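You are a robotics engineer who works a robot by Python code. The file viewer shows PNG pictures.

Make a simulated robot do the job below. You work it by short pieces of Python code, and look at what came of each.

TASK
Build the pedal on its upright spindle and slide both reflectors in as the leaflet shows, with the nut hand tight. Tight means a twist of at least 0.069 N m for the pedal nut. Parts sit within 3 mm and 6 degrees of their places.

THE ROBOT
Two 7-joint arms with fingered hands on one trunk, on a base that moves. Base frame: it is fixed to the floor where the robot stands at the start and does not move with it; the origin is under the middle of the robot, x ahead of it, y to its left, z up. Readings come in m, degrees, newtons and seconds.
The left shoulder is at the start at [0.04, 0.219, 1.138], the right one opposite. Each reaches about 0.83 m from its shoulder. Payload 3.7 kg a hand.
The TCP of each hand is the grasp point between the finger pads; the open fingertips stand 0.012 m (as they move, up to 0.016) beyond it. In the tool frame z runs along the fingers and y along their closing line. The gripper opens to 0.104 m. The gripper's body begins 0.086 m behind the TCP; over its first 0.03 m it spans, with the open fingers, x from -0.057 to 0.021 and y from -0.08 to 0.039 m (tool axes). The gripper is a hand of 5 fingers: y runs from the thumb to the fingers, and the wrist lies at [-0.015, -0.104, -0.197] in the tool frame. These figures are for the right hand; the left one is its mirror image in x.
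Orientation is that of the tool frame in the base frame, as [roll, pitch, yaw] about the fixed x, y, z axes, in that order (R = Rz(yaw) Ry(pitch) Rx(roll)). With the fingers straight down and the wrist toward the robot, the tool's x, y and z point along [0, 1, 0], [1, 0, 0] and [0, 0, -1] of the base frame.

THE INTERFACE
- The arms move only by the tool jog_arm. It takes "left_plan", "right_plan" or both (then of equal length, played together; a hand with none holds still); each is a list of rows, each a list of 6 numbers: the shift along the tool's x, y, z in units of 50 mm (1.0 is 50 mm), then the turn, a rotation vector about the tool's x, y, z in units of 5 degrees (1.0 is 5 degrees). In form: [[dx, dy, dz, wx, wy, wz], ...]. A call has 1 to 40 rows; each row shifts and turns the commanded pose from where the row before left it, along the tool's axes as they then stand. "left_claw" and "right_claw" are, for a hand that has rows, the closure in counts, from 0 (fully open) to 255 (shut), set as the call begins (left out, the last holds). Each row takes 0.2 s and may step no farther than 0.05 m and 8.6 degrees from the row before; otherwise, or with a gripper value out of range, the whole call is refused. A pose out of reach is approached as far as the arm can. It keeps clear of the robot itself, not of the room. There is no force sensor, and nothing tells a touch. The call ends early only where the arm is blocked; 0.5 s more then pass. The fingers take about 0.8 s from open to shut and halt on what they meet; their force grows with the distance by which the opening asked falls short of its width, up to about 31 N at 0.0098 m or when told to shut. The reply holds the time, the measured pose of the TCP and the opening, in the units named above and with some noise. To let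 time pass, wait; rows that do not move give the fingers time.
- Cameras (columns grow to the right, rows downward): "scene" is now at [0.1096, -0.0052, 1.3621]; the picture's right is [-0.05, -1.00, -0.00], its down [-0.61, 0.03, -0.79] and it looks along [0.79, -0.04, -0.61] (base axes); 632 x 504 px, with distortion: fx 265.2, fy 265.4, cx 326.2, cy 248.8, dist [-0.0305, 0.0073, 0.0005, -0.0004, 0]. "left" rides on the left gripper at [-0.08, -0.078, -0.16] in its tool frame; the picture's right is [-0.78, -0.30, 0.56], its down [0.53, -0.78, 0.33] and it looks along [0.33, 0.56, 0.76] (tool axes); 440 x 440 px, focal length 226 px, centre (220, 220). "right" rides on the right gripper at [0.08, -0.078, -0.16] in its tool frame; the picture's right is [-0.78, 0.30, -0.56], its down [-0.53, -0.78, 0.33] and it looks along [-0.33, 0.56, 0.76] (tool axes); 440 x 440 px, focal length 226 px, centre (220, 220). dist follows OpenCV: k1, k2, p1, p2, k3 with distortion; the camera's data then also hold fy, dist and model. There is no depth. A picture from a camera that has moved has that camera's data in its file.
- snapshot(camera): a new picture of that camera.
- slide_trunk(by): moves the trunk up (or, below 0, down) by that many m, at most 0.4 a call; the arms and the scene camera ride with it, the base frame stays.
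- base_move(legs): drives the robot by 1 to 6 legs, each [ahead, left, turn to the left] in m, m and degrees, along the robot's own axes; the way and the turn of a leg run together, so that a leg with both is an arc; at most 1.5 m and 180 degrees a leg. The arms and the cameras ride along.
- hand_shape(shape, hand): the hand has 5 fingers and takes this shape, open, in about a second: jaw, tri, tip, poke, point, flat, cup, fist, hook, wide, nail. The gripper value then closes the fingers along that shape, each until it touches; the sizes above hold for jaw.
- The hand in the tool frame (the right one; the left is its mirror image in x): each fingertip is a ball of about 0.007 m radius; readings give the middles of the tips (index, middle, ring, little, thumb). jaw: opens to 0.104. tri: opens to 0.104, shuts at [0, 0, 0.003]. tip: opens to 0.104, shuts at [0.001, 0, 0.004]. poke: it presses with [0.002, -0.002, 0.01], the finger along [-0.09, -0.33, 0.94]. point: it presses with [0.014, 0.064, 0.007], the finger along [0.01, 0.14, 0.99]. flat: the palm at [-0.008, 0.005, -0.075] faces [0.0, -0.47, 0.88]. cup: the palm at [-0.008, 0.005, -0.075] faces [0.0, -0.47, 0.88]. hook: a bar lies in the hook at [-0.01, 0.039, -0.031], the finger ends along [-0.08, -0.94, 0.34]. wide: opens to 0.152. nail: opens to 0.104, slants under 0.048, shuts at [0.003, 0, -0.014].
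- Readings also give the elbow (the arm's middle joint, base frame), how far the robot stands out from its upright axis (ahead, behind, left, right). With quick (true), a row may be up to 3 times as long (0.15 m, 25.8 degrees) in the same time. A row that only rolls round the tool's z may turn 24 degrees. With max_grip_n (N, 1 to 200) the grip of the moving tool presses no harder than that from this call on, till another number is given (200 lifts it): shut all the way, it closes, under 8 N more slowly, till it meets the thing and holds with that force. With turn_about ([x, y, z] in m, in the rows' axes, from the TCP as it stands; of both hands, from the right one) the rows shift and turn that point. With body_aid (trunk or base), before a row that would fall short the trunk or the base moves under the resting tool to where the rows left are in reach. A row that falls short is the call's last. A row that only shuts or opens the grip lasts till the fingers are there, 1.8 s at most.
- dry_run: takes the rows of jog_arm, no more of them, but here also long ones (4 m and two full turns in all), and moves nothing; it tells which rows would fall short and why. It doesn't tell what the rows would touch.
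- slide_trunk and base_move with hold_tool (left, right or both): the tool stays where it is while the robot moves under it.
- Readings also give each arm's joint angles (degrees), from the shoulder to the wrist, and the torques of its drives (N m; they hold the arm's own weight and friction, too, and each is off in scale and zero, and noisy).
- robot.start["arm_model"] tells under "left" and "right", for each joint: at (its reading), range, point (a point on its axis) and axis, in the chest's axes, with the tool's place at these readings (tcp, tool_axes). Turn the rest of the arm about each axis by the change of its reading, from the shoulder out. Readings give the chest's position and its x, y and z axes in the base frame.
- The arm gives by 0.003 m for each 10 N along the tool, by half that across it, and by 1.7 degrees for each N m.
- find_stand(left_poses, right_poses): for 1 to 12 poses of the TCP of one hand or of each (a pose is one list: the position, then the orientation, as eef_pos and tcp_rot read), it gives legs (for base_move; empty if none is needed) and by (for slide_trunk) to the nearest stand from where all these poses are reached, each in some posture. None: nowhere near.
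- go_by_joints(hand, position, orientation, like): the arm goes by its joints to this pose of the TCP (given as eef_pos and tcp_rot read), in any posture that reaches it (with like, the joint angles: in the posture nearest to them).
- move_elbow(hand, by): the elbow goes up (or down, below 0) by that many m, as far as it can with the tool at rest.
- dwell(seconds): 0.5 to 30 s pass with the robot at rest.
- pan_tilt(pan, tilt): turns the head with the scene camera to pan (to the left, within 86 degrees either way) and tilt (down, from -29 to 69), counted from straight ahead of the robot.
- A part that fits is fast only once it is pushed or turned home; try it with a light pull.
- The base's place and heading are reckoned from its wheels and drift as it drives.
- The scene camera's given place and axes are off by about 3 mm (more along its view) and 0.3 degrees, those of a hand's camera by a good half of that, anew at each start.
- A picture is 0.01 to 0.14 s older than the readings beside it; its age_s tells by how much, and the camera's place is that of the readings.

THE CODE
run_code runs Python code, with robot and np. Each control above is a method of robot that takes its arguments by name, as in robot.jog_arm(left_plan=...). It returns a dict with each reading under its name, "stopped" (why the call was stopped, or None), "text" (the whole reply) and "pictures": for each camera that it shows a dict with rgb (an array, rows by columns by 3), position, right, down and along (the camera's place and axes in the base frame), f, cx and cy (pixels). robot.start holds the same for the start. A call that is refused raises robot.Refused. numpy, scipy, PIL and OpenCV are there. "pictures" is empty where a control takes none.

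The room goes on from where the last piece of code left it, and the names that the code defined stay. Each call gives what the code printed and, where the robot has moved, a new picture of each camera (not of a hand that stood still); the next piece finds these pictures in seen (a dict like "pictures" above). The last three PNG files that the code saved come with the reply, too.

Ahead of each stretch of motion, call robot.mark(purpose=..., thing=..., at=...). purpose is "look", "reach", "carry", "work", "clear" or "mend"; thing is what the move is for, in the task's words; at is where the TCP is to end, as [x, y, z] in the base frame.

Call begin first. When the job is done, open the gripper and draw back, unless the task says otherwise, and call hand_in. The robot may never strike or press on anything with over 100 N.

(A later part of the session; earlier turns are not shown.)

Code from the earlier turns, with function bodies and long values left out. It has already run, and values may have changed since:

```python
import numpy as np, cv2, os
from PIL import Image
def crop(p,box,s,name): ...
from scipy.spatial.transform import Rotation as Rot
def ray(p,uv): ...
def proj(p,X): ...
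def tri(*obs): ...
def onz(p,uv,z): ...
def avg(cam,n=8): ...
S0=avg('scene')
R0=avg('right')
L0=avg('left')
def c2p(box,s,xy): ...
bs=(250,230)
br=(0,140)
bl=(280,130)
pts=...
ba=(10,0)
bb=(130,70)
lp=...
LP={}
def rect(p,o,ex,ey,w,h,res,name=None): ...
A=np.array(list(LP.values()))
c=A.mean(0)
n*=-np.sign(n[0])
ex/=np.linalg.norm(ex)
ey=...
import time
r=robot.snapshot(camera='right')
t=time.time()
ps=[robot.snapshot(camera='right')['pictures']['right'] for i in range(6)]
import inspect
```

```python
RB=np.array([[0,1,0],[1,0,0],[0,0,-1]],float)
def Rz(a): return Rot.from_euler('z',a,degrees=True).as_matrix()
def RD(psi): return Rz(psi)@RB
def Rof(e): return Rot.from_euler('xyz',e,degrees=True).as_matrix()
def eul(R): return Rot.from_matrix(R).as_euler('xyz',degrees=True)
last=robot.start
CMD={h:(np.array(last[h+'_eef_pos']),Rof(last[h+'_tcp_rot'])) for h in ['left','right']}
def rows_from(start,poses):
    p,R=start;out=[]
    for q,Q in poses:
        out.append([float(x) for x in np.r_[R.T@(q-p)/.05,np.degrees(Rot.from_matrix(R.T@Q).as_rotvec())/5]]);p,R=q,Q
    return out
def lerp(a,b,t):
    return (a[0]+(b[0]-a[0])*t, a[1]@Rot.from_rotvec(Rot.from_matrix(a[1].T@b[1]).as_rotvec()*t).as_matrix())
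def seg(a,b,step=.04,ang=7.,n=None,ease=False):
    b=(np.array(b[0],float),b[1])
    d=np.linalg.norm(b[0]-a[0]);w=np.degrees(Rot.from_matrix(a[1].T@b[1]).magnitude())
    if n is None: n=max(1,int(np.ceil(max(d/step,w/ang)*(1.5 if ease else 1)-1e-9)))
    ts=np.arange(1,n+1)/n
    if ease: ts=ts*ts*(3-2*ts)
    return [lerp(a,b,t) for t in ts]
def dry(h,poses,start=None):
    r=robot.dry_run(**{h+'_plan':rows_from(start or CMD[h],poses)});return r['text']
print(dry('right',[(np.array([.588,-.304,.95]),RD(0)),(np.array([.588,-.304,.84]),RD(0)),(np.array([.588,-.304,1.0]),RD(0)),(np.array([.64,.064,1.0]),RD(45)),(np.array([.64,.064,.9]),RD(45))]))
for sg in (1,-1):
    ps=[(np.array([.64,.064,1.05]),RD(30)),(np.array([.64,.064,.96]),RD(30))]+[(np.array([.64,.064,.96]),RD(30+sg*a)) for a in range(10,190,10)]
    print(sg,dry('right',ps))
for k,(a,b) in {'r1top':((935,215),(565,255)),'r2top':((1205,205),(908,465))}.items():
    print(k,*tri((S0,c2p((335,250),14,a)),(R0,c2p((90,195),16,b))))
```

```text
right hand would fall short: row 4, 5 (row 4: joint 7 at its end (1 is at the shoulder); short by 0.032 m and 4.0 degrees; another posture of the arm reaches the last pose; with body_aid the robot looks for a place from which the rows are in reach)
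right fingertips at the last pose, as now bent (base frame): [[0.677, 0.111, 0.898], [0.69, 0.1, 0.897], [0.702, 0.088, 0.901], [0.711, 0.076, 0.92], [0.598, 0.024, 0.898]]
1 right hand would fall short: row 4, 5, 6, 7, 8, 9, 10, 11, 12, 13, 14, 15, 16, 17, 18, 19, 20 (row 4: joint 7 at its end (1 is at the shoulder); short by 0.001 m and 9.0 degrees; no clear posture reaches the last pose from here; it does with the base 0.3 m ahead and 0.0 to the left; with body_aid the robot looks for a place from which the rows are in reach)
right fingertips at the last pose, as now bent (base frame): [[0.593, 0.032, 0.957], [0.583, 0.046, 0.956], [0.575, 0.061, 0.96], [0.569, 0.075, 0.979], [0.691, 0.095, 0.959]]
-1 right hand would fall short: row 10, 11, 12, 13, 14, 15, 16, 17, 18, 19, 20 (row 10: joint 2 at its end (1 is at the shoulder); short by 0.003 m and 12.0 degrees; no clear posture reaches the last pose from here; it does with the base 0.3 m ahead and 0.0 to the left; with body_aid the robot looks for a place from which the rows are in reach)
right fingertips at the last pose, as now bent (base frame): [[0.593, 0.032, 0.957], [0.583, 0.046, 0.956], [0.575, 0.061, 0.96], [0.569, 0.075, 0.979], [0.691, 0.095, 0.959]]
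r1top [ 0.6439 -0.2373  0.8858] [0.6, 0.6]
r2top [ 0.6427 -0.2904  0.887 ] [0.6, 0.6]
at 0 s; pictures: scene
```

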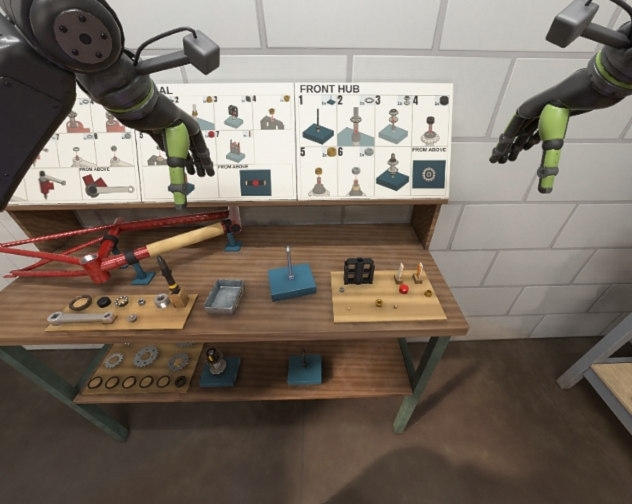

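```python
from scipy.optimize import least_squares
AM=robot.start['arm_model']
def fk(h,q,chest=(0.0029,-0.0001,1.1379),full=False):
    m=AM[h];R=np.eye(3);t=np.zeros(3);P=[]
    for i in range(7):
        a=np.array(m['axis'][i]);a=a/np.linalg.norm(a);p=np.array(m['point'][i])
        P.append(R@p+t+chest)
        Ri=Rot.from_rotvec(a*np.radians(q[i]-m['at'][i])).as_matrix()
        t=t+R@(p-Ri@p);R=R@Ri
    out=(R@np.array(m['tcp'])+t+chest,R@np.array(m['tool_axes']).T)
    return out+(np.array(P),) if full else out
def ik(h,p,R,q0,chest=(0.0029,-0.0001,1.1379),w=1e-4,marg=3):
    rg=np.array(AM[h]['range']);q0=np.clip(np.array(q0,float),rg[:,0]+marg+.01,rg[:,1]-marg-.01)
    def f(q):
        a,A=fk(h,q,chest);return np.r_[(a-p)*5,Rot.from_matrix(A.T@R).as_rotvec(),w*(q-q0)]
    s=least_squares(f,q0,bounds=(rg[:,0]+marg,rg[:,1]-marg));return s.x,np.linalg.norm(s.fun[:6])
qA=AM['right']['at'];qB=[98.2,51.5,-45.6,91.3,71.8,-110.5,29.6]
print(fk('right',qB))
for nm,pp in [('spindle',[.64,.064,.96]),('refl',[.643,-.29,.88])]:
  for q0 in (qA,qB):
    print(nm,q0)
    q00,e=ik('right',np.array(pp),RD(0),q0)
    for sg in(1,-1):
        q=q00
        for a in range(0,181,20):
            q,e=ik('right',np.array(pp),RD(sg*a),q)
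            print(sg*a,np.round(q),round(e,3),fk('right',q,full=True)[2][3].round(2))
            if e>.02:break
```

```text
(array([ 0.4905, -0.3229,  1.2138]), array([[ 0.0005,  1.    ,  0.0026],
       [ 1.    , -0.0005, -0.0006],
       [-0.0006,  0.0026, -1.    ]]))
spindle [98.22, 51.52, -45.62, 91.31, -108.21, 110.47, -150.44]
0 [  82.   -5.  -70.   53. -138.   80. -126.] 0.0 [ 0.35 -0.17  1.1 ]
20 [  81.   -0.  -67.   56. -130.   72. -147.] 0.0 [ 0.35 -0.2   1.1 ]
40 [  94.    4.  -94.   52.  -91.   52. -169.] 0.01 [ 0.36 -0.22  1.16]
60 [  99.    9. -105.   67.  -90.   40. -169.] 0.258 [ 0.35 -0.25  1.18]
0 [  82.   -5.  -70.   53. -138.   80. -126.] 0.0 [ 0.35 -0.17  1.1 ]
-20 [  85.  -12.  -71.   43. -143.   87. -109.] 0.0 [ 0.35 -0.13  1.12]
-40 [  92.  -20.  -90.   28. -126.   88.  -92.] 0.036 [ 0.33 -0.09  1.15]
spindle [98.2, 51.5, -45.6, 91.3, 71.8, -110.5, 29.6]
0 [ 82.  -4. -70.  53.  42. -80.  54.] 0.0 [ 0.35 -0.18  1.1 ]
20 [ 81.  -0. -67.  56.  50. -72.  33.] 0.0 [ 0.35 -0.2   1.1 ]
40 [ 80.   1. -63.  51.  61. -67.   5.] 0.0 [ 0.35 -0.2   1.09]
60 [ 81.  -3. -56.  38.  73. -69. -27.] 0.0 [ 0.35 -0.18  1.1 ]
80 [ 89. -14. -49.   8.  82. -75. -63.] 0.037 [ 0.34 -0.13  1.15]
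0 [ 82.  -4. -70.  53.  42. -80.  54.] 0.0 [ 0.35 -0.18  1.1 ]
-20 [ 84. -12. -71.  43.  37. -87.  71.] 0.0 [ 0.35 -0.13  1.12]
-40 [ 92. -20. -90.  28.  54. -88.  88.] 0.035 [ 0.33 -0.09  1.15]
refl [98.22, 51.52, -45.62, 91.31, -108.21, 110.47, -150.44]
0 [  65.   42.  -58.   75. -129.   65. -151.] 0.0 [ 0.27 -0.42  1.04]
20 [  94.   46. -109.   72.  -90.   38. -169.] 0.046 [ 0.28 -0.43  1.15]
0 [  65.   42.  -58.   75. -129.   65. -151.] 0.0 [ 0.27 -0.42  1.04]
-20 [  65.   38.  -59.   76. -141.   76. -128.] 0.0 [ 0.28 -0.4   1.04]
-40 [  66.   32.  -60.   72. -149.   87. -110.] 0.0 [ 0.3  -0.37  1.04]
-60 [  69.   25.  -60.   63. -154.   97.  -95.] 0.0 [ 0.32 -0.34  1.04]
-80 [  72.   17.  -59.   48. -157.  104.  -82.] 0.0 [ 0.34 -0.3   1.05]
-100 [  80.    3.  -59.   15. -157.  100.  -73.] 0.0 [ 0.36 -0.22  1.1 ]
-120 [  83.    1.  -59.    8. -152.  103.  -58.] 0.114 [ 0.36 -0.21  1.11]
refl [98.2, 51.5, -45.6, 91.3, 71.8, -110.5, 29.6]
0 [ 65.  42. -58.  75.  51. -65.  29.] 0.0 [ 0.27 -0.42  1.04]
20 [ 64.  42. -55.  68.  66. -61.  -1.] 0.0 [ 0.27 -0.42  1.04]
40 [ 66.  38. -50.  56.  80. -67. -33.] 0.0 [ 0.28 -0.4   1.04]
60 [ 71.  30. -48.  37.  87. -78. -63.] 0.0 [ 0.31 -0.37  1.06]
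80 [ 82.  19. -49.   8.  88. -87. -95.] 0.055 [ 0.34 -0.31  1.11]
0 [ 65.  42. -58.  75.  51. -65.  29.] 0.0 [ 0.27 -0.42  1.04]
-20 [ 65.  38. -59.  76.  39. -75.  52.] 0.0 [ 0.28 -0.4   1.04]
-40 [ 66.  32. -60.  72.  31. -87.  70.] 0.0 [ 0.3  -0.37  1.04]
-60 [ 69.  25. -60.  63.  26. -97.  85.] 0.0 [ 0.32 -0.34  1.04]
-80 [  72.   17.  -59.   48.   23. -104.   98.] 0.0 [ 0.34 -0.3   1.05]
-100 [  80.    3.  -58.   15.   23. -101.  107.] 0.0 [ 0.36 -0.22  1.1 ]
-120 [  82.    1.  -56.    8.   24. -103.  122.] 0.113 [ 0.36 -0.21  1.11]
at 0 s; pictures: none, as the robot has not moved
```

```python
for z in (.15,.25,.35):
    print(z,[onz(L0,uv,z).round(3) for uv in [(412,400),(418,375),(438,358),(416,430)]])
print('table edge',onz(S0,(300,334),.826),onz(S0,(450,328),.826),onz(S0,(100,337),.826))
print('shelf corner',tri((S0,(446,199)),(R0,(226,181))))
print('foot',onz(S0,(398,431),0),onz(S0,(124,439),0))
for dx,dy in [(.1,0),(.13,0),(.13,.06)]:
  ch=np.array([.0029+dx,dy,1.138]);print('----',dx,dy)
  for nm,pp in [('spindle',[.64,.064,.96]),('spindlehi',[.63,.105,1.02]),('refl',[.643,-.29,.88]),('bush',[.588,-.304,.84])]:
    q00,e=ik('right',np.array(pp),RD(0),qB,ch);out=[]
    for sg in(1,-1):
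        q=q00;lastq=None
        for a in range(0,181,10):
            q,e=ik('right',np.array(pp),RD(sg*a),q,ch)
            if e>.003:break
            lastq=(sg*a,np.round(q))
        out.append(lastq)
    print(nm,out)
```

```text
0.15 [array([0.178, 0.182, 0.15 ]), array([0.238, 0.118, 0.15 ]), array([0.267, 0.031, 0.15 ]), array([0.103, 0.223, 0.15 ])]
0.25 [array([0.199, 0.175, 0.25 ]), array([0.254, 0.117, 0.25 ]), array([0.281, 0.037, 0.25 ]), array([0.131, 0.213, 0.25 ])]
0.35 [array([0.221, 0.168, 0.35 ]), array([0.27 , 0.115, 0.35 ]), array([0.294, 0.043, 0.35 ]), array([0.158, 0.203, 0.35 ])]
table edge [0.4805 0.0375 0.826 ] [ 0.4774 -0.3214  0.826 ] [0.4927 0.5069 0.826 ]
shelf corner (array([ 0.7734, -0.3804,  1.0157]), [1.2, 1.2])
foot [ 0.5216 -0.3482  0.    ] [0.5466 0.8668 0.    ]
---- 0.1 0
spindle [(120, array([ 84.,  -7., -57.,  30.,  95., -97., -82.])), (-60, array([  92.,  -16.,  -90.,   51.,   61., -112.,  120.]))]
spindlehi [(120, array([ 93., -17., -53.,  16.,  93., -99., -83.])), (-40, array([  94.,  -16.,  -79.,   56.,   52., -112.,  103.]))]
refl [(140, array([  85.,   21.,  -98.,   18.,  121., -112., -140.])), (-160, array([  95.,   12., -138.,   30.,  128., -109.,  169.]))]
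bush [(180, array([  83.,   32.,  -98.,   52.,  105., -112., -159.])), (-130, array([  85.,   34., -101.,   73.,   83., -112.,  169.]))]
---- 0.13 0
spindle [(140, array([  85.,  -12.,  -60.,   25.,   97., -107.,  -98.])), (-70, array([  98.,  -17., -101.,   53.,   79., -112.,  135.]))]
spindlehi [(130, array([  89.,  -14.,  -55.,   30.,   96., -104.,  -82.])), (-50, array([ 103.,  -18.,  -92.,   58.,   71., -112.,  119.]))]
refl [(180, array([  92.,   24., -113.,   43.,  118., -112., -164.])), (-140, array([ 102.,   22., -130.,   61.,  112., -102.,  169.]))]
bush [(180, array([  80.,   39.,  -93.,   65.,  104., -112., -152.])), (-120, array([  84.,   40., -101.,   88.,   79., -112.,  168.]))]
---- 0.13 0.06
spindle [(160, array([  94.,  -10., -103.,   21.,  134., -112., -124.])), (-110, array([ 105.,  -20., -128.,   38.,  120., -112.,  156.]))]
spindlehi [(150, array([  97.,  -11.,  -84.,   23.,  123., -112., -107.])), (-80, array([ 112.,  -17., -111.,   52.,  101., -112.,  140.]))]
refl [(170, array([  92.,   27., -122.,   33.,  126., -112., -168.])), (-150, array([  97.,   29., -121.,   53.,  105., -108.,  169.]))]
bush [(180, array([  82.,   43.,  -97.,   60.,  103., -112., -161.])), (-130, array([  84.,   45.,  -99.,   82.,   79., -112.,  167.]))]
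at 0 s; pictures: none, as the robot has not moved
```

```python
ch=np.array([.0029+.13,.05,1.138])
for psi,pp in [(0,[.57,-.29,1.0]),(45,[.57,-.29,1.0]),(45,[.55,-.27,.97]),(90,[.57,-.27,.97])]:
    q1,e=ik('right',np.array(pp),RD(psi),qB,ch);print(psi,q1.round(),e)
    for t in np.linspace(0,1,9):
        q=np.array(qA)*(1-t)+q1*t;p,R,J=fk('right',q,ch,True)
        print('  ',p.round(3),R[:,2].round(2),'cam',(p+R@[.08,-.078,-.16]).round(2))
```

```text
0 [ 73.  81. -59. 122.  71. -75.  42.] 7.307377262428514e-05
   [ 0.62  -0.273  1.214] [ 0. -0. -1.] cam [ 0.54 -0.19  1.37]
   [ 0.619 -0.165  1.23 ] [-0.01  0.57 -0.82] cam [ 0.54 -0.19  1.41]
   [ 0.589 -0.093  1.293] [-0.15  0.95 -0.27] cam [ 0.55 -0.23  1.43]
   [ 0.579 -0.09   1.375] [-0.13  0.88  0.45] cam [ 0.59 -0.28  1.4 ]
   [ 0.616 -0.145  1.42 ] [0.25 0.43 0.87] cam [ 0.61 -0.31  1.32]
   [ 0.678 -0.221  1.382] [ 0.75 -0.09  0.66] cam [ 0.59 -0.3   1.22]
   [ 0.712 -0.277  1.265] [ 0.94 -0.35 -0.05] cam [ 0.54 -0.26  1.17]
   [ 0.677 -0.297  1.117] [ 0.62 -0.26 -0.74] cam [ 0.5  -0.22  1.16]
   [ 0.57 -0.29  1.  ] [-0. -0. -1.] cam [ 0.49 -0.21  1.16]
45 [ 67.  80. -53. 106. 103. -70. -20.] 0.0001052664129315388
   [ 0.62  -0.273  1.214] [ 0. -0. -1.] cam [ 0.54 -0.19  1.37]
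   [ 0.612 -0.167  1.227] [-0.06  0.54 -0.84] cam [ 0.53 -0.2   1.4 ]
   [ 0.58  -0.103  1.299] [-0.25  0.92 -0.3 ] cam [ 0.55 -0.24  1.43]
   [ 0.578 -0.117  1.394] [-0.25  0.86  0.43] cam [ 0.58 -0.31  1.42]
   [ 0.631 -0.197  1.441] [0.11 0.41 0.91] cam [ 0.62 -0.36  1.34]
   [ 0.709 -0.29   1.39 ] [ 0.63 -0.14  0.76] cam [ 0.62 -0.37  1.24]
   [ 0.746 -0.343  1.25 ] [ 0.91 -0.41  0.07] cam [ 0.58 -0.35  1.16]
   [ 0.697 -0.335  1.093] [ 0.66 -0.31 -0.69] cam [ 0.51 -0.31  1.13]
   [ 0.57 -0.29  1.  ] [-0. -0. -1.] cam [ 0.46 -0.29  1.16]
45 [ 68.  83. -61. 114. 101. -62. -17.] 0.00011330332460553413
   [ 0.62  -0.273  1.214] [ 0. -0. -1.] cam [ 0.54 -0.19  1.37]
   [ 0.608 -0.168  1.219] [-0.08  0.52 -0.85] cam [ 0.53 -0.19  1.4 ]
   [ 0.573 -0.1    1.277] [-0.27  0.9  -0.34] cam [ 0.55 -0.23  1.42]
   [ 0.567 -0.102  1.362] [-0.27  0.89  0.37] cam [ 0.58 -0.29  1.4 ]
   [ 0.617 -0.165  1.409] [0.1  0.5  0.86] cam [ 0.62 -0.34  1.32]
   [ 0.694 -0.247  1.363] [ 0.65 -0.01  0.76] cam [ 0.62 -0.35  1.22]
   [ 0.732 -0.302  1.228] [ 0.95 -0.31  0.09] cam [ 0.56 -0.33  1.13]
   [ 0.681 -0.306  1.07 ] [ 0.69 -0.27 -0.68] cam [ 0.49 -0.29  1.11]
   [ 0.55 -0.27  0.97] [-0. -0. -1.] cam [ 0.44 -0.27  1.13]
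90 [  53.   57.  -30.   89.  105. -102.  -62.] 8.935238053174332e-05
   [ 0.62  -0.273  1.214] [ 0. -0. -1.] cam [ 0.54 -0.19  1.37]
   [ 0.624 -0.15   1.243] [-0.03  0.58 -0.81] cam [ 0.53 -0.2   1.41]
   [ 0.602 -0.093  1.342] [-0.23  0.95 -0.21] cam [ 0.55 -0.25  1.44]
   [ 0.618 -0.143  1.446] [-0.23  0.8   0.56] cam [ 0.59 -0.33  1.42]
   [ 0.695 -0.259  1.465] [0.12 0.22 0.97] cam [ 0.64 -0.4   1.34]
   [ 0.781 -0.356  1.357] [ 0.62 -0.35  0.7 ] cam [ 0.65 -0.41  1.22]
   [ 0.8   -0.372  1.175] [ 0.85 -0.52 -0.05] cam [ 0.61 -0.37  1.13]
   [ 0.717 -0.32   1.023] [ 0.59 -0.29 -0.75] cam [ 0.54 -0.34  1.11]
   [ 0.57 -0.27  0.97] [-0. -0. -1.] cam [ 0.49 -0.35  1.13]
at 0 s; pictures: none, as the robot has not moved
```

```python
def bestmargin(h,p,R,q0,ch):
    rg=np.array(AM[h]['range'])
    def f(q):
        a,A=fk(h,q,ch);m=np.minimum(q-rg[:,0],rg[:,1]-q)
        return np.r_[(a-p)*500,100*Rot.from_matrix(A.T@R).as_rotvec(),np.exp(-m/12),1e-3*(q-q0)]
    s=least_squares(f,q0,bounds=(rg[:,0],rg[:,1]));q=s.x
    return q.round(),np.minimum(q-rg[:,0],rg[:,1]-q).min().round(),round(np.linalg.norm(s.fun[:6]),2)
keys=[('bushB',[.588,-.304,.84],-45),('body',[.645,-.121,.9],0),('bodyhi',[.64,.064,1.05],13),('bodylo',[.64,.064,.935],13),('nut0',[.64,.064,.96],25),('nut1',[.64,.064,.96],-95),('refl2',[.643,-.29,.88],-90),('refl1',[.643,-.237,.88],-90),('slotL',[.63,.105,1.0],-77),('slotR',[.65,.02,1.0],-77)]
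for dx,dy,dz in [(.13,.1,0),(.13,.1,.06),(.11,.15,0),(.11,.15,.06)]:
    ch=np.array([.0029+dx,dy,1.138+dz]);print('---',dx,dy,dz)
    for nm,pp,psi in keys:
        q0,e=ik('right',np.array(pp),RD(psi/2),qA,ch);q0,e=ik('right',np.array(pp),RD(psi),q0,ch)
        print(nm,q0.round(),*bestmargin('right',np.array(pp),RD(psi),q0,ch))
```

```text
--- 0.13 0.1 0
bushB [  56.   72.  -70.  113. -142.   82.  -89.] [  85.   72. -104.  113. -138.   75.  -82.] 26.0 0.0
body [  59.   52.  -59.  112. -135.   80. -126.] [  81.   56.  -87.  112. -129.   69. -117.] 32.0 0.0
bodyhi [  82.   22.  -60.  103. -125.   99. -126.] [ 108.   28.  -92.  103. -106.   76. -115.] 39.0 0.0
bodylo [  69.   25.  -66.  106. -137.   89. -124.] [  92.   29.  -94.  106. -124.   72. -109.] 38.0 0.0
nut0 [  71.   27.  -63.  105. -128.   85. -137.] [  90.   32.  -86.  105. -118.   70. -127.] 39.0 0.0
nut1 [ 104.   -5. -111.   61.  -82.  112.  -26.] [ 112.   -9. -127.   61.  -66.  102.  -29.] 13.0 0.01
refl2 [  72.   49.  -75.   88. -132.  112.  -59.] [ 102.   47. -121.   88. -109.   93.  -48.] 22.0 0.0
refl1 [  80.   44.  -87.   89. -124.  112.  -49.] [ 104.   40. -123.   89. -104.   94.  -41.] 21.0 0.0
slotL [ 108.   -7. -106.   66.  -87.  112.  -37.] [ 118.  -11. -122.   66.  -71.  101.  -39.] 12.0 0.01
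slotR [ 107.    7. -104.   76.  -94.  112.  -40.] [ 120.    1. -125.   76.  -75.   96.  -42.] 19.0 0.0
--- 0.13 0.1 0.06
bushB [  46.   68.  -68.  108. -149.   76.  -86.] [  82.   68. -112.  108. -144.   68.  -74.] 20.0 0.0
body [  53.   51.  -62.  110. -142.   73. -125.] [  80.   54.  -97.  110. -136.   61. -110.] 28.0 0.0
bodyhi [  75.   24.  -63.  106. -131.   94. -125.] [  99.   29.  -92.  106. -116.   75. -112.] 38.0 0.0
bodylo [  63.   26.  -69.  105. -143.   83. -123.] [  88.   28. -101.  105. -131.   66. -104.] 33.0 0.0
nut0 [  65.   28.  -66.  105. -134.   79. -136.] [  84.   32.  -91.  105. -125.   64. -124.] 39.0 0.0
nut1 [  94.   -4. -106.   60.  -92.  112.  -24.] [ 104.   -9. -125.   60.  -74.  101.  -25.] 14.0 0.01
refl2 [  55.   44.  -58.   85. -148.  111.  -65.] [  92.   46. -116.   85. -114.   90.  -46.] 25.0 0.0
refl1 [  64.   41.  -73.   86. -138.  112.  -53.] [  94.   39. -119.   86. -110.   91.  -39.] 24.0 0.0
slotL [  98.   -6. -103.   67.  -97.  112.  -34.] [ 109.  -10. -120.   67.  -79.   99.  -34.] 13.0 0.01
slotR [  97.    8. -101.   78. -102.  112.  -38.] [ 112.    2. -124.   78.  -82.   95.  -37.] 20.0 0.0
--- 0.11 0.15 0
bushB [  57.   74.  -69.  104. -139.   74.  -97.] [  81.   74.  -99.  104. -135.   69.  -91.] 29.0 0.0
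body [  59.   56.  -58.  106. -130.   73. -134.] [  77.   60.  -81.  106. -126.   65. -127.] 38.0 0.0
bodyhi [  81.   29.  -58.  102. -123.   96. -133.] [ 105.   35.  -89.  102. -107.   75. -123.] 40.0 0.0
bodylo [  68.   32.  -63.  105. -134.   85. -130.] [  88.   36.  -89.  105. -123.   70. -118.] 39.0 0.0
nut0 [  70.   34.  -60.  104. -125.   81. -144.] [  91.   39.  -88.  104. -114.   65. -135.] 37.0 0.0
nut1 [ 103.    2. -110.   64.  -87.  112.  -30.] [ 112.   -3. -128.   64.  -70.  101.  -32.] 14.0 0.01
refl2 [  64.   48.  -59.   79. -145.  111.  -74.] [  99.   49. -117.   79. -112.   91.  -58.] 24.0 0.0
refl1 [  71.   46.  -72.   82. -136.  112.  -63.] [ 101.   43. -120.   82. -108.   92.  -50.] 23.0 0.0
slotL [ 107.    1. -105.   70.  -92.  112.  -40.] [ 119.   -4. -124.   70.  -73.   98.  -42.] 17.0 0.0
slotR [ 105.   14. -103.   77.  -99.  112.  -46.] [ 119.    8. -125.   77.  -80.   96.  -46.] 19.0 0.0
--- 0.11 0.15 0.06
bushB [  47.   70.  -68.  100. -145.   68.  -93.] [  79.   70. -107.  100. -141.   61.  -83.] 23.0 0.0
body [  53.   55.  -60.  104. -136.   66. -133.] [  74.   59.  -88.  104. -132.   57. -122.] 32.0 0.0
bodyhi [  74.   31.  -60.  105. -128.   90. -131.] [  95.   36.  -88.  105. -116.   74. -121.] 39.0 0.0
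bodylo [  62.   33.  -66.  104. -140.   79. -129.] [  85.   36.  -96.  104. -130.   64. -114.] 34.0 0.0
nut0 [  64.   35.  -63.  103. -130.   75. -144.] [  85.   38.  -91.  103. -122.   60. -132.] 40.0 0.0
nut1 [  93.    3. -104.   63.  -97.  112.  -28.] [ 104.   -2. -126.   63.  -77.   99.  -29.] 16.0 0.0
refl2 [  57.   46.  -59.   76. -148.  104.  -71.] [  89.   48. -112.   76. -117.   87.  -56.] 28.0 0.0
refl1 [  56.   41.  -58.   79. -150.  110.  -67.] [  91.   42. -115.   79. -114.   89.  -49.] 26.0 0.0
slotL [  97.    2. -101.   72. -101.  112.  -38.] [ 111.   -4. -123.   72.  -80.   96.  -37.] 19.0 0.0
slotR [  95.   15.  -99.   79. -108.  112.  -44.] [ 111.    9. -124.   79.  -87.   94.  -41.] 21.0 0.0
at 0 s; pictures: none, as the robot has not moved
```

```python
print(onz(L0,(140,400),.3))
robot.mark(purpose='reach',thing='lower bush',at=[.588,-.304,.84])
r=robot.base_move(legs=[[.12,.12,0]]);print(r['text'])
r=robot.hand_shape(shape='tri',hand='right');print(r['text']);last=r
```

```text
[0.4808 1.4104 0.3   ]
clock: 2.1
left_eef_pos: [0.6306, 0.3026, 1.1854]
left_tcp_rot: [-179.8, 0.0, 89.9]
left_gripper_width: 0.104
left_shape: jaw
left_fingertips: [[-0.0059, 0.058, 0.0043], [0.0111, 0.0588, 0.0037], [0.0283, 0.0599, 0.0001], [0.0437, 0.0566, -0.0198], [-0.0006, -0.0597, 0.0017]]
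left_joint angles: [99.7, 36.5, -54.3, 95.6, 69.0, -109.3, 48.6]
left_joint torques: [15.44, -0.28, 5.94, -1.32, -0.3, 0.6, 0.08]
left_elbow: [0.4185, 0.5167, 1.1913]
right_eef_pos: [0.6127, -0.2037, 1.2099]
right_tcp_rot: [-179.8, 0.0, 90.0]
right_gripper_width: 0.1037
right_shape: jaw
right_fingertips: [[0.0062, 0.0583, 0.0031], [-0.0109, 0.059, 0.004], [-0.0276, 0.0578, 0.0004], [-0.0434, 0.0566, -0.0198], [-0.0002, -0.0589, 0.0022]]
right_joint angles: [98.2, 51.5, -45.6, 91.3, -108.2, 110.5, -150.4]
right_joint torques: [14.63, -0.51, 4.57, 2.34, -0.32, -0.69, 0.01]
right_elbow: [0.3624, -0.3378, 1.1828]
trunk travel left (down, up): [-0.375, 0.096]
robot x, y, heading: [0.1216, 0.1221, 0.3]
stands out: [0.587, 0.359, 0.473, 0.536]
chest position: [0.1219, 0.1201, 1.1377]
chest axes: [[1.0, -0.0007, -0.0028], [0.0007, 1.0, 0.0001], [0.0028, -0.0001, 1.0]]
head pan, tilt: [-2.9, 37.5]
clock: 3.0
left_eef_pos: [0.629, 0.3022, 1.1861]
left_tcp_rot: [-179.9, -0.1, 89.9]
left_gripper_width: 0.104
left_shape: jaw
left_fingertips: [[-0.0059, 0.058, 0.0043], [0.0111, 0.0588, 0.0037], [0.0283, 0.0599, 0.0001], [0.0437, 0.0566, -0.0198], [-0.0006, -0.0597, 0.0017]]
left_joint angles: [99.7, 36.5, -54.4, 95.5, 69.0, -109.3, 48.6]
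left_joint torques: [14.89, -0.66, 5.47, -1.53, -0.44, 0.69, 0.02]
left_elbow: [0.4185, 0.5167, 1.1913]
right_eef_pos: [0.6117, -0.2042, 1.2099]
right_tcp_rot: [-179.9, 0.0, 89.9]
right_gripper_width: 0.1021
right_shape: tri
right_fingertips: [[0.0092, 0.0582, 0.0029], [-0.0095, 0.0583, 0.0038], [-0.025, -0.0078, -0.052], [-0.0358, -0.009, -0.0568], [-0.0002, -0.0589, 0.0022]]
right_joint angles: [98.2, 51.5, -45.7, 91.3, -108.2, 110.4, -150.4]
right_joint torques: [14.12, -1.7, 4.18, 2.09, -0.34, -0.85, -0.02]
right_elbow: [0.3651, -0.3371, 1.1795]
trunk travel left (down, up): [-0.375, 0.096]
robot x, y, heading: [0.1215, 0.122, 0.2]
stands out: [0.586, 0.359, 0.473, 0.536]
chest position: [0.121, 0.1203, 1.1384]
chest axes: [[1.0, -0.0009, -0.0021], [0.0009, 1.0, 0.0006], [0.0021, -0.0006, 1.0]]
head pan, tilt: [-2.9, 37.5]
at 3 s; pictures: scene, right, left
```

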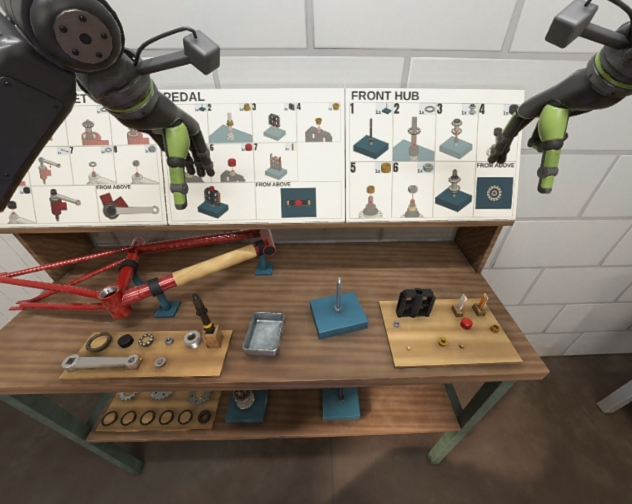

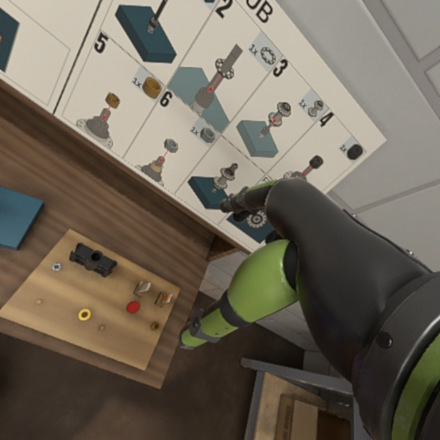

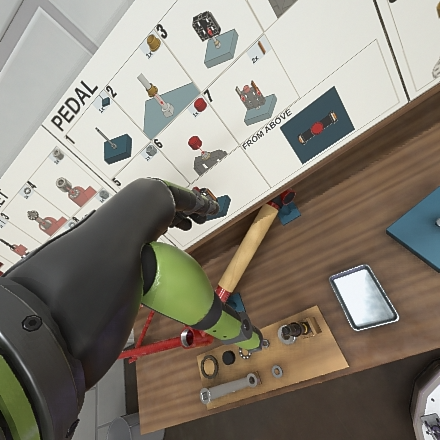

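```python
S1=avg('scene',6);R1=avg('right',6);L1=avg('left',6)
for p in (S1,R1,L1): print(p['position'],p['along'],p['right'])
ex=np.array([0,-1.,0]);ey=np.array([-.42,0,-.907])
rect(L1,np.array([.815,.17,1.14])-ex*.23-ey*.17,ex,ey,.42,.30,.00028,'a.png');
crop(S1,(295,265,530,375),6,'b.png')
crop(S1,(160,85,350,225),7,'c.png')
```

```text
[0.2284 0.1151 1.3621] [ 0.7905 -0.0406 -0.6111] [-0.0517 -0.9987 -0.0005]
[ 0.5355 -0.1238  1.3699] [ 0.5535 -0.3352 -0.7625] [ 0.2956 -0.7767  0.5561]
[0.5513 0.2212 1.3465] [ 0.5542  0.3347 -0.7621] [-0.2968 -0.7758 -0.5567]
at 3 s; pictures: a.png, b.png, c.png
```

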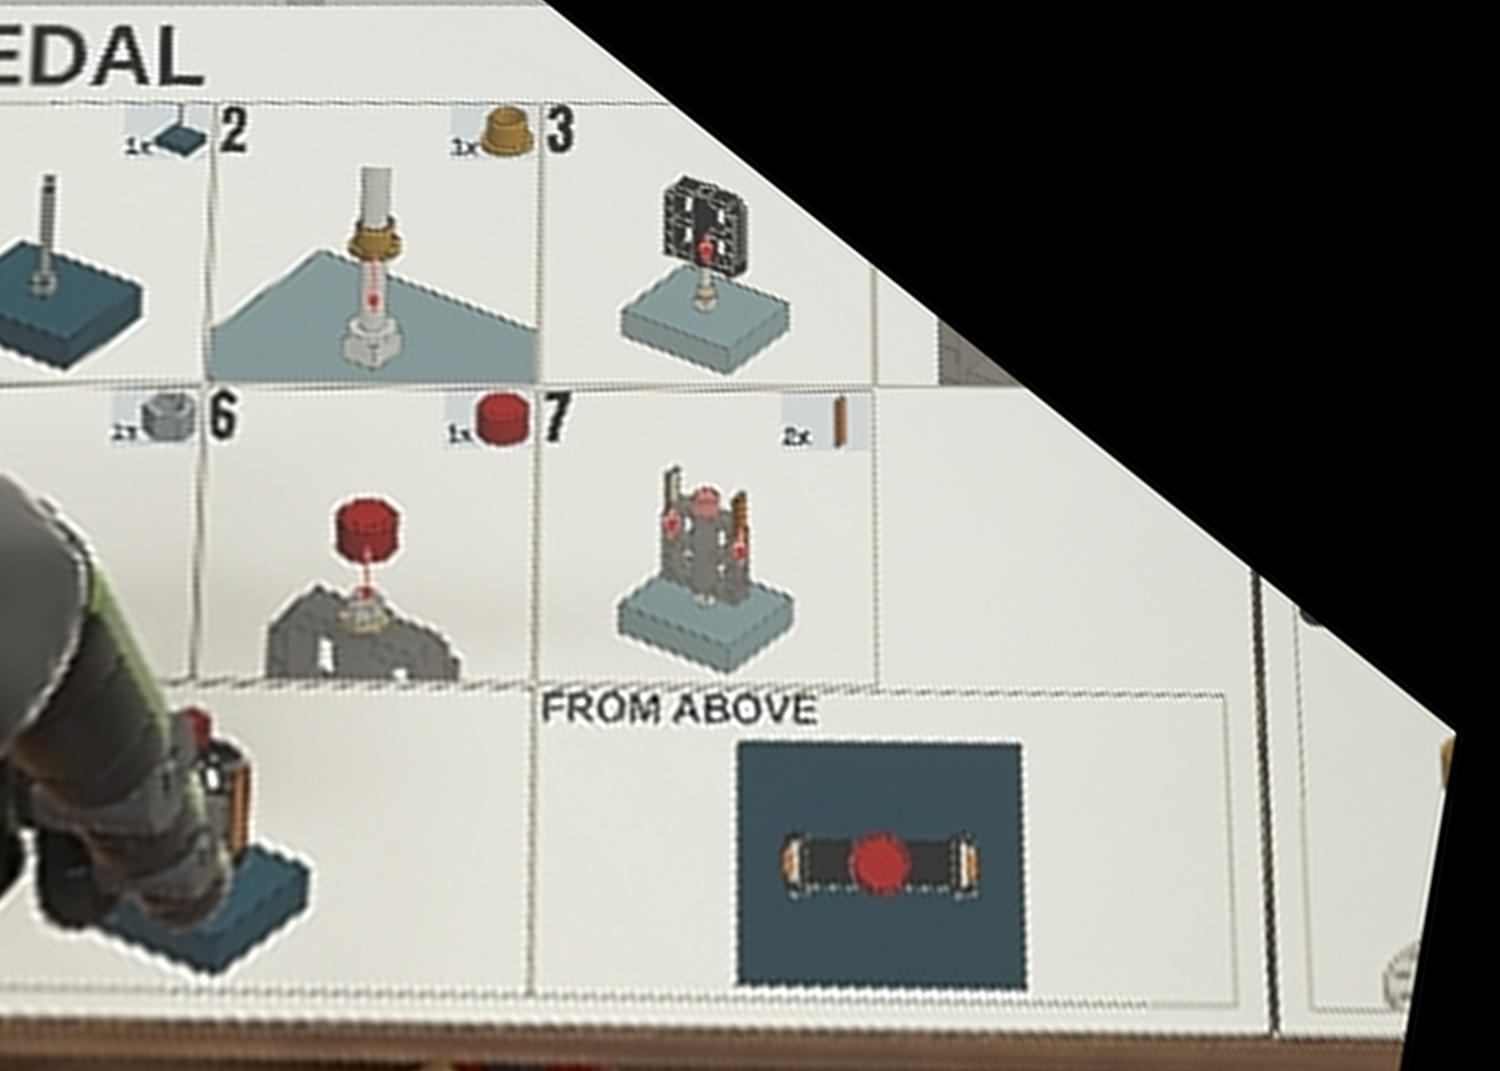

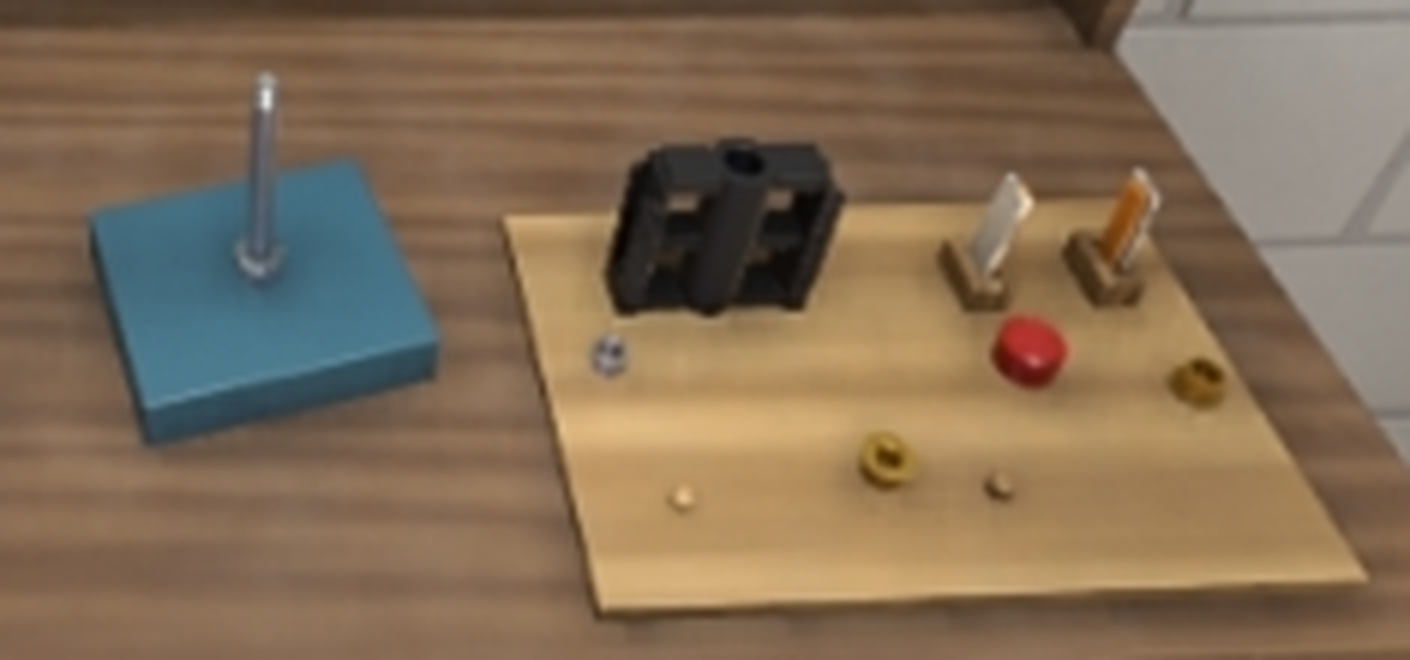

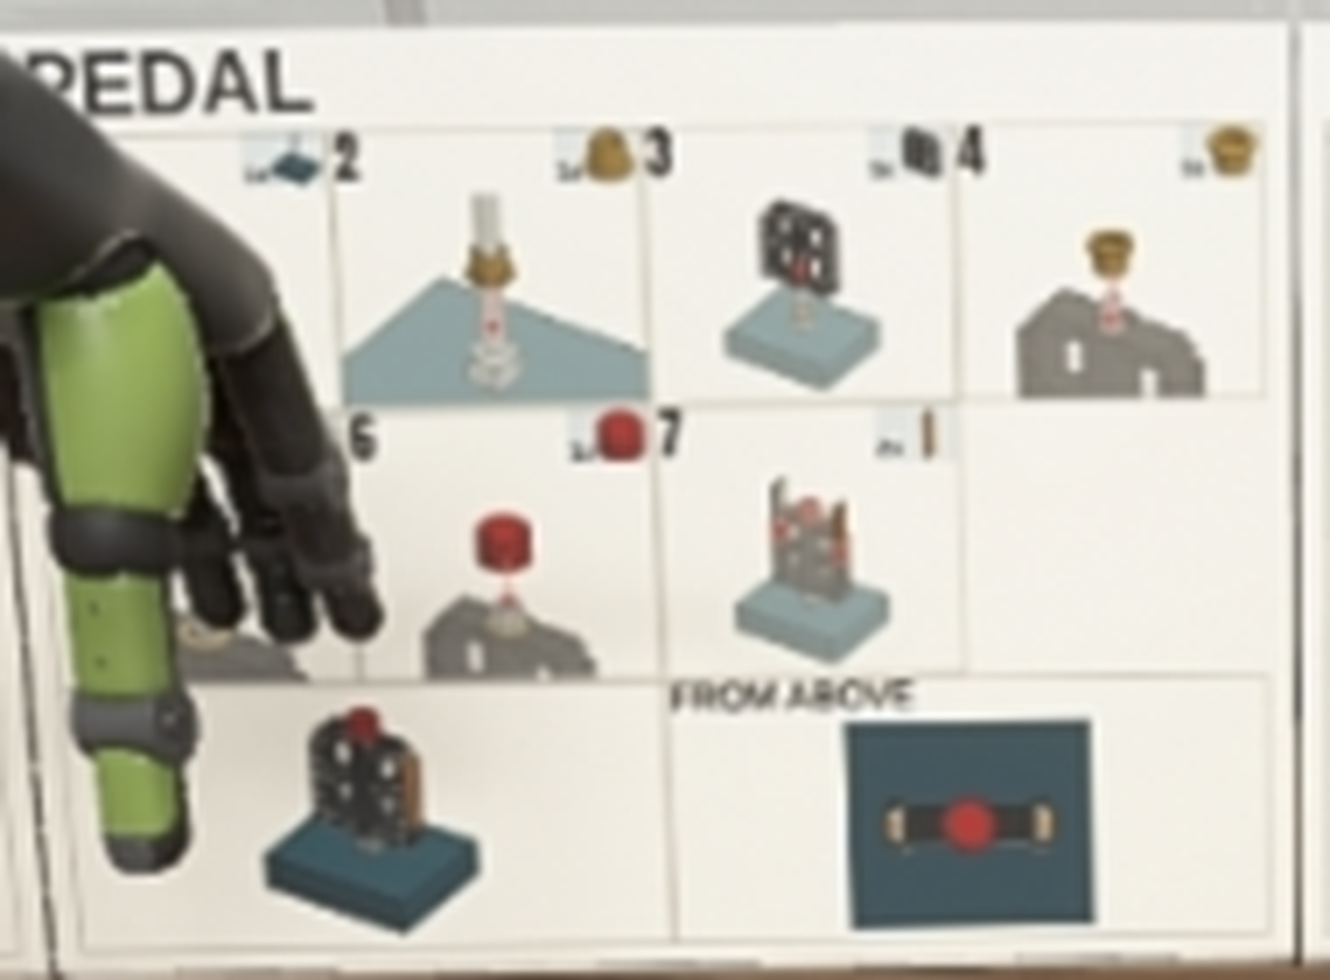

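```python
CH=np.array([.121,.1203,1.138])
CAMT={}
for h,p in (('left',L0),('right',R0)):
    sg=1 if h=='right' else -1
    Rt=Rof(robot.start[h+'_tcp_rot']);Rc=np.stack([p['right'],p['down'],p['along']],1)
    CAMT[h]=(np.array([.08*sg,-.078,-.16]),Rt.T@Rc);print(h,Rt.T@(p['position']-robot.start[h+'_eef_pos']),(Rt.T@Rc).T)
def vcam(h,p,R):
    Rc=R@CAMT[h][1];return dict(position=p+R@CAMT[h][0],right=Rc[:,0],down=Rc[:,1],along=Rc[:,2],f=225.8,cx=220,cy=220)
def spheres(h,p,R,q):
    s=1 if h=='right' else -1
    T=np.array([[0,0,0,.015],[-.03*s,.01,-.01,.018],[0,.03,-.01,.015],[0,-.03,-.01,.015],[-.015*s,.02,-.06,.04],[0,-.04,-.08,.03],[-.015*s,-.04,-.13,.04],[-.015*s,-.104,-.197,.05],[.08*s,-.078,-.16,.035],[.04*s,-.1,-.19,.025]])
    S=np.c_[p+T[:,:3]@R.T,T[:,3]]
    J=fk(h,q,CH,True)[2]
    F=[np.r_[J[3]*(1-t)+J[5]*t,.052] for t in np.linspace(0,1,6)]
    return np.r_[S,F]
RS=[]
for pp,psi in [([.64,.064,.935],13),([.64,.064,.88],-45),([.64,.064,.955],25),([.64,.064,.955],-5),([.64,.064,.955],-35),([.64,.064,.955],-65),([.64,.064,.955],-95),([.63,.105,.94],-77),([.65,.02,.94],-77),([.613,-.072,.835],-20),([.557,-.16,.835],-20)]:
    q0,e=ik('right',np.array(pp),RD(psi/2),qA,CH);q0,e=ik('right',np.array(pp),RD(psi),q0,CH)
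    RS.append(spheres('right',np.array(pp),RD(psi),q0))
RS=np.concatenate(RS)
WORK=np.array([[.64,.064,.87],[.64,.064,1.0],[.63,.11,.99],[.65,.02,.99],[.63,.11,.89],[.65,.02,.89]])
qL=AM['left']['at'];rgL=np.array(AM['left']['range'])
def score(q,verbose=False):
    p,R=fk('left',q,CH);c=vcam('left',p,R);S=spheres('left',p,R,q)
    clr=(np.linalg.norm(S[:,None,:3]-RS[None,:,:3],axis=2)-S[:,None,3]-RS[None,:,3]).min()
    tab=(S[:,2]-S[:,3]-.865).min()
    tor=(np.linalg.norm(S[:,:2]-CH[:2],axis=1)-S[:,3]-.17).min()
    uv=proj(c,WORK);edge=np.minimum(uv,440-uv).min()
    occ=np.maximum(uv[:,0]-265,165-uv[:,1]).min()
    m=np.minimum(q-rgL[:,0],rgL[:,1]-q).min()
    d=c['position']-[.64,.064,.955];az=np.degrees(np.arctan2(d[1],d[0]))%360;el=np.degrees(np.arcsin(d[2]/np.linalg.norm(d)))
    rot=np.degrees(Rot.from_matrix(RD(0).T@R).magnitude())
    if verbose: print('p',p.round(3),'eul',eul(R).round(),'q',q.round(),'clr %.3f tab %.3f tor %.3f edge %.0f occ %.0f m %.0f d %.3f az %.0f el %.0f rot %.0f'%(clr,tab,tor,edge,occ,m,np.linalg.norm(d),az,el,rot),'cam',c['position'].round(3),uv.round().tolist())
    return np.array([max(0,.055-clr)*100,max(0,.02-tab)*100,max(0,.02-tor)*100,max(0,30-edge)/10,max(0,10-occ)/10,max(0,12-m)/5,(np.linalg.norm(d)-.17)*15,(az-185)/30,(el-18)/12,rot/150,max(0,.05-((WORK-c['position'])@c['along']).min())*100])
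rng=np.random.default_rng(0);res=[]
for pp,R in [([.52,.16,.92],RD(0)),([.53,.16,.96],Rot.from_euler('y',-45,degrees=True).as_matrix()@RD(0)),([.52,.18,.93],RD(-20)),([.53,.16,.95],Rz(-20)@Rot.from_euler('y',-25,degrees=True).as_matrix()@RD(0))]:
    q0,e=ik('left',np.array(pp),R,qL,CH)
    s=least_squares(score,q0,bounds=(rgL[:,0],rgL[:,1]),diff_step=1e-3,max_nfev=150);print(round(s.cost,2));score(s.x,True);res.append(s.x)
```

```text
left [-0.0814 -0.0795 -0.159 ] [[-0.7764 -0.2934  0.5578]
 [ 0.5329 -0.7783  0.3324]
 [ 0.3367  0.5552  0.7604]]
right [ 0.0812 -0.0772 -0.1591] [[-0.7765  0.2945 -0.5571]
 [-0.5343 -0.7764  0.3344]
 [-0.334   0.5572  0.7602]]
1.91
p [0.471 0.096 0.897] eul [178.  16.  91.] q [  64.   21.  -82.  134.   29. -102.  104.] clr 0.049 tab 0.016 tor 0.021 edge 28 occ 6 m 10 d 0.277 az 181 el 25 rot 16 cam [0.388 0.061 1.07 ] [[218.0, 150.0], [168.0, 43.0], [132.0, 84.0], [214.0, 28.0], [182.0, 159.0], [241.0, 119.0]]
0.82
p [0.558 0.19  0.906] eul [147.  11.  99.] q [  47.   30.  -79.  133.  -19. -104.   91.] clr 0.051 tab 0.018 tor 0.029 edge 29 occ 49 m 11 d 0.234 az 169 el 14 rot 36 cam [0.417 0.108 1.013] [[366.0, 201.0], [331.0, 60.0], [278.0, 105.0], [395.0, 41.0], [314.0, 204.0], [411.0, 161.0]]
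2.21
p [0.459 0.097 0.897] eul [-179.   11.   83.] q [ 66.  22. -81. 134.  35. -99.  97.] clr 0.049 tab 0.017 tor 0.025 edge 26 occ 5 m 10 d 0.287 az 181 el 24 rot 14 cam [0.378 0.061 1.071] [[197.0, 146.0], [130.0, 47.0], [101.0, 93.0], [171.0, 26.0], [164.0, 160.0], [215.0, 112.0]]
1.5
p [0.555 0.191 0.897] eul [162.  14.  86.] q [ 51.  42. -72. 135.  10. -82.  86.] clr 0.049 tab 0.017 tor 0.085 edge 29 occ 17 m 9 d 0.246 az 157 el 20 rot 23 cam [0.427 0.154 1.04 ] [[321.0, 174.0], [297.0, 43.0], [252.0, 88.0], [345.0, 29.0], [282.0, 183.0], [352.0, 138.0]]
at 3 s; pictures: none, as the robot has not moved
```

```python
CMD={'left':(np.array([.6298,.3024,1.186]),Rof([-179.9,0,89.9])),'right':(np.array([.6122,-.204,1.2101]),Rof([-179.9,0,89.95]))}
LOG=[]
def meas(r,h): return np.array(r[h+'_eef_pos']),Rof(r[h+'_tcp_rot'])
def report(r,hs=('right',)):
    for h in hs:
        p,R=meas(r,h);c=CMD[h]
        print(h,'t',r['clock'],'pos',p,'err mm',((p-c[0])*1000).round(1),'rot err',np.degrees(Rot.from_matrix(R@c[1].T).as_rotvec()).round(2),'w',r[h+'_gripper_width'],'q',r[h+'_joint angles'],'tau',r[h+'_joint torques'])
        if h in r['pictures']:
            pc=r['pictures'][h];Rc=np.stack([pc['right'],pc['down'],pc['along']],1);Rt=Rc@CAMT[h][1].T
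            print('   cam-derived err mm',((pc['position']-Rt@CAMT[h][0]-c[0])*1000).round(1),'tips',r[h+'_fingertips'][:2],r[h+'_fingertips'][4],'chest z',r['chest position'][2])
    if r['stopped']: print('STOPPED',r['stopped'],r['text'][:600])
def go(right=None,left=None,rc=None,lc=None,quiet=False,**kw):
    global last
    a=dict(kw)
    if right is not None: a['right_plan']=rows_from(CMD['right'],right)
    if left is not None: a['left_plan']=rows_from(CMD['left'],left)
    if rc is not None: a['right_claw']=int(rc)
    if lc is not None: a['left_claw']=int(lc)
    r=robot.jog_arm(**a);last=r
    hs=[]
    if right is not None: CMD['right']=(np.array(right[-1][0]),right[-1][1]);hs.append('right')
    if left is not None: CMD['left']=(np.array(left[-1][0]),left[-1][1]);hs.append('left')
    LOG.append((dict(CMD),r))
    if not quiet or r['stopped']: report(r,hs)
    return r
def cnt(w): return int(round(np.clip(255*(1-w/.102),0,255)))
LCAM=(np.array([.556,.19,.915]),Rof([147,11,99]))
H1=(np.array([.588,-.27,.96]),RD(-30))
lp=seg(CMD['left'],LCAM,n=12,ease=True);rp=seg(CMD['right'],H1,n=12,ease=True)
print(robot.dry_run(left_plan=rows_from(CMD['left'],lp),right_plan=rows_from(CMD['right'],rp))['text'])
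P_=lambda x,y,z,psi:(np.array([x,y,z],float),RD(psi))
print(dry('right',[H1,P_(.588,-.304,.84,-45),P_(.588,-.304,.96,-45),P_(.64,.064,1.0,-45),P_(.64,.064,.9,-45),P_(.64,.064,1.0,-45),P_(.645,-.121,.9,0),P_(.645,-.121,1.05,0),P_(.64,.064,1.05,13),P_(.64,.064,.955,25),P_(.64,.064,.955,-95),P_(.64,.064,1.02,-95),P_(.643,-.29,1.0,-90),P_(.643,-.29,.88,-90),P_(.643,-.29,1.0,-90),P_(.63,.105,1.02,-77),P_(.63,.105,.94,-77)]))
```

```text
every row is in reach
left fingertips at the last pose, as now bent (base frame): [[0.605, 0.198, 0.946], [0.603, 0.215, 0.942], [0.599, 0.232, 0.943], [0.584, 0.247, 0.954], [0.508, 0.177, 0.883]]
right fingertips at the last pose, as now bent (base frame): [[0.641, -0.291, 0.958], [0.633, -0.307, 0.957], [0.568, -0.288, 1.013], [0.561, -0.296, 1.018], [0.536, -0.24, 0.959]]
every row is in reach
right fingertips at the last pose, as now bent (base frame): [[0.651, 0.051, 0.938], [0.633, 0.046, 0.937], [0.603, 0.107, 0.993], [0.592, 0.106, 0.998], [0.615, 0.163, 0.939]]
at 3 s; pictures: scene
```

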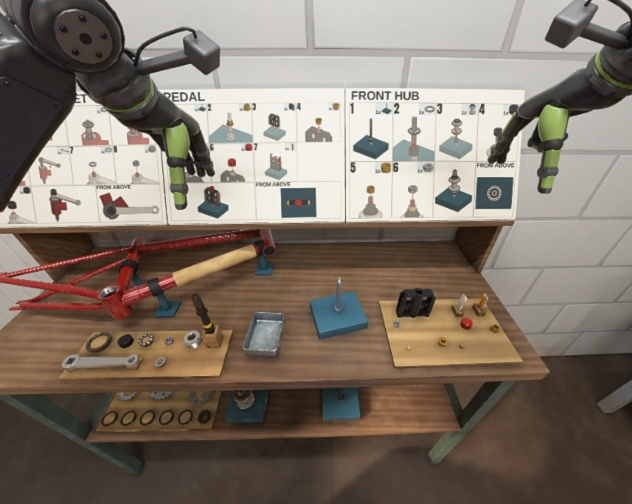

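```python
robot.mark(purpose='reach',thing='lower bush',at=[.588,-.27,.96])
r=go(right=rp,left=lp,rc=cnt(.036),lc=215)
```

```text
right t 6.6 pos [ 0.5863 -0.2704  0.9615] err mm [-1.7 -0.4  1.5] rot err [ 0.04 -0.14 -0.1 ] w 0.0368 q [71.0, 75.4, -63.8, 116.9, -125.4, 85.7, -111.2] tau [10.47, 3.16, 6.18, 2.25, -0.74, -0.32, -0.03]
left t 6.6 pos [0.5555 0.1918 0.9175] err mm [-0.5  1.8  2.5] rot err [0.3  0.05 0.3 ] w 0.0145 q [66.8, 30.5, -96.7, 135.2, -6.8, -110.2, 107.3] tau [12.7, 0.68, 5.55, 1.43, -0.86, 0.11, -0.02]
at 7 s; pictures: scene, right, left
```

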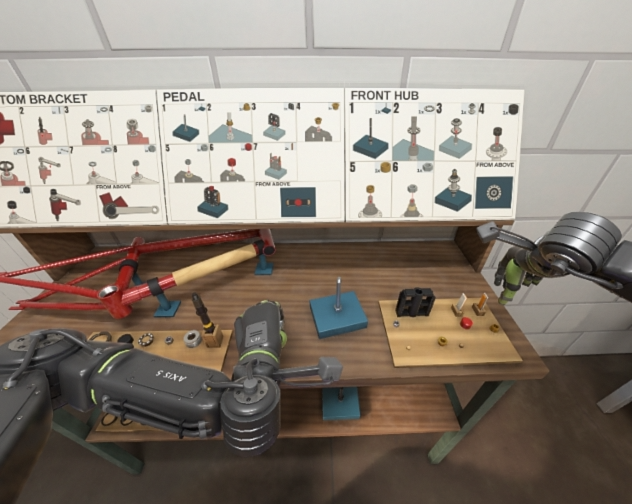

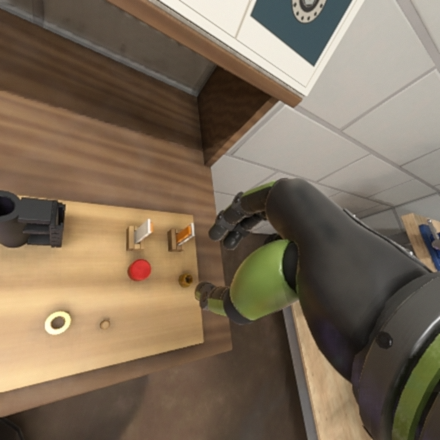

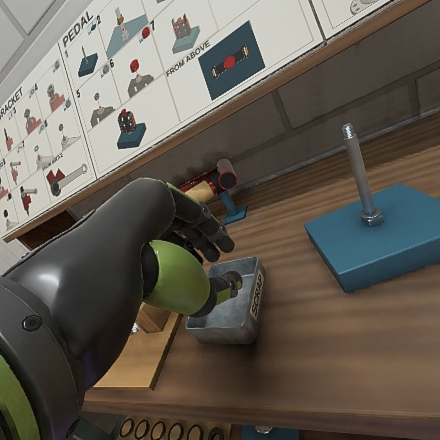

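```python
for h in ('right','left'):
    pc=seen[h];Rc=np.stack([pc['right'],pc['down'],pc['along']],1);Rt=Rc@CAMT[h][1].T
    print(h,((pc['position']-Rt@CAMT[h][0]-CMD[h][0])*1000).round(1),np.degrees(Rot.from_matrix(Rt@CMD[h][1].T).as_rotvec()).round(2))
S2=avg('scene',5);R2=avg('right',5);L2=avg('left',5)
for h,pc in (('right',R2),('left',L2)):
    Rc=np.stack([pc['right'],pc['down'],pc['along']],1);Rt=Rc@CAMT[h][1].T
    print(h,((pc['position']-Rt@CAMT[h][0]-CMD[h][0])*1000).round(1),np.degrees(Rot.from_matrix(Rt@CMD[h][1].T).as_rotvec()).round(2))
print(S2['position'],last['right_fingertips'],last['chest position'])
crop(R2,(110,190,260,320),9,'a.png')
crop(L2,(295,110,440,300),7,'b.png')
crop(R2,(0,180,130,350),8,'c.png')
```

```text
right [-2.7  0.3 -0.1] [0.04 0.05 0.07]
left [-0.2  0.2  1.2] [0.31 0.08 0.05]
right [-2.7  0.3 -0.1] [0.04 0.05 0.07]
left [-0.2  0.2  1.2] [0.31 0.08 0.05]
[0.2273 0.1143 1.361 ] [[0.0095, 0.0254, 0.0041], [-0.0092, 0.0265, 0.0038], [-0.0253, -0.0068, -0.056], [-0.0357, -0.0079, -0.0616], [0.0006, -0.0264, 0.0024]] [0.12, 0.1198, 1.137]
at 7 s; pictures: a.png, b.png, c.png
```

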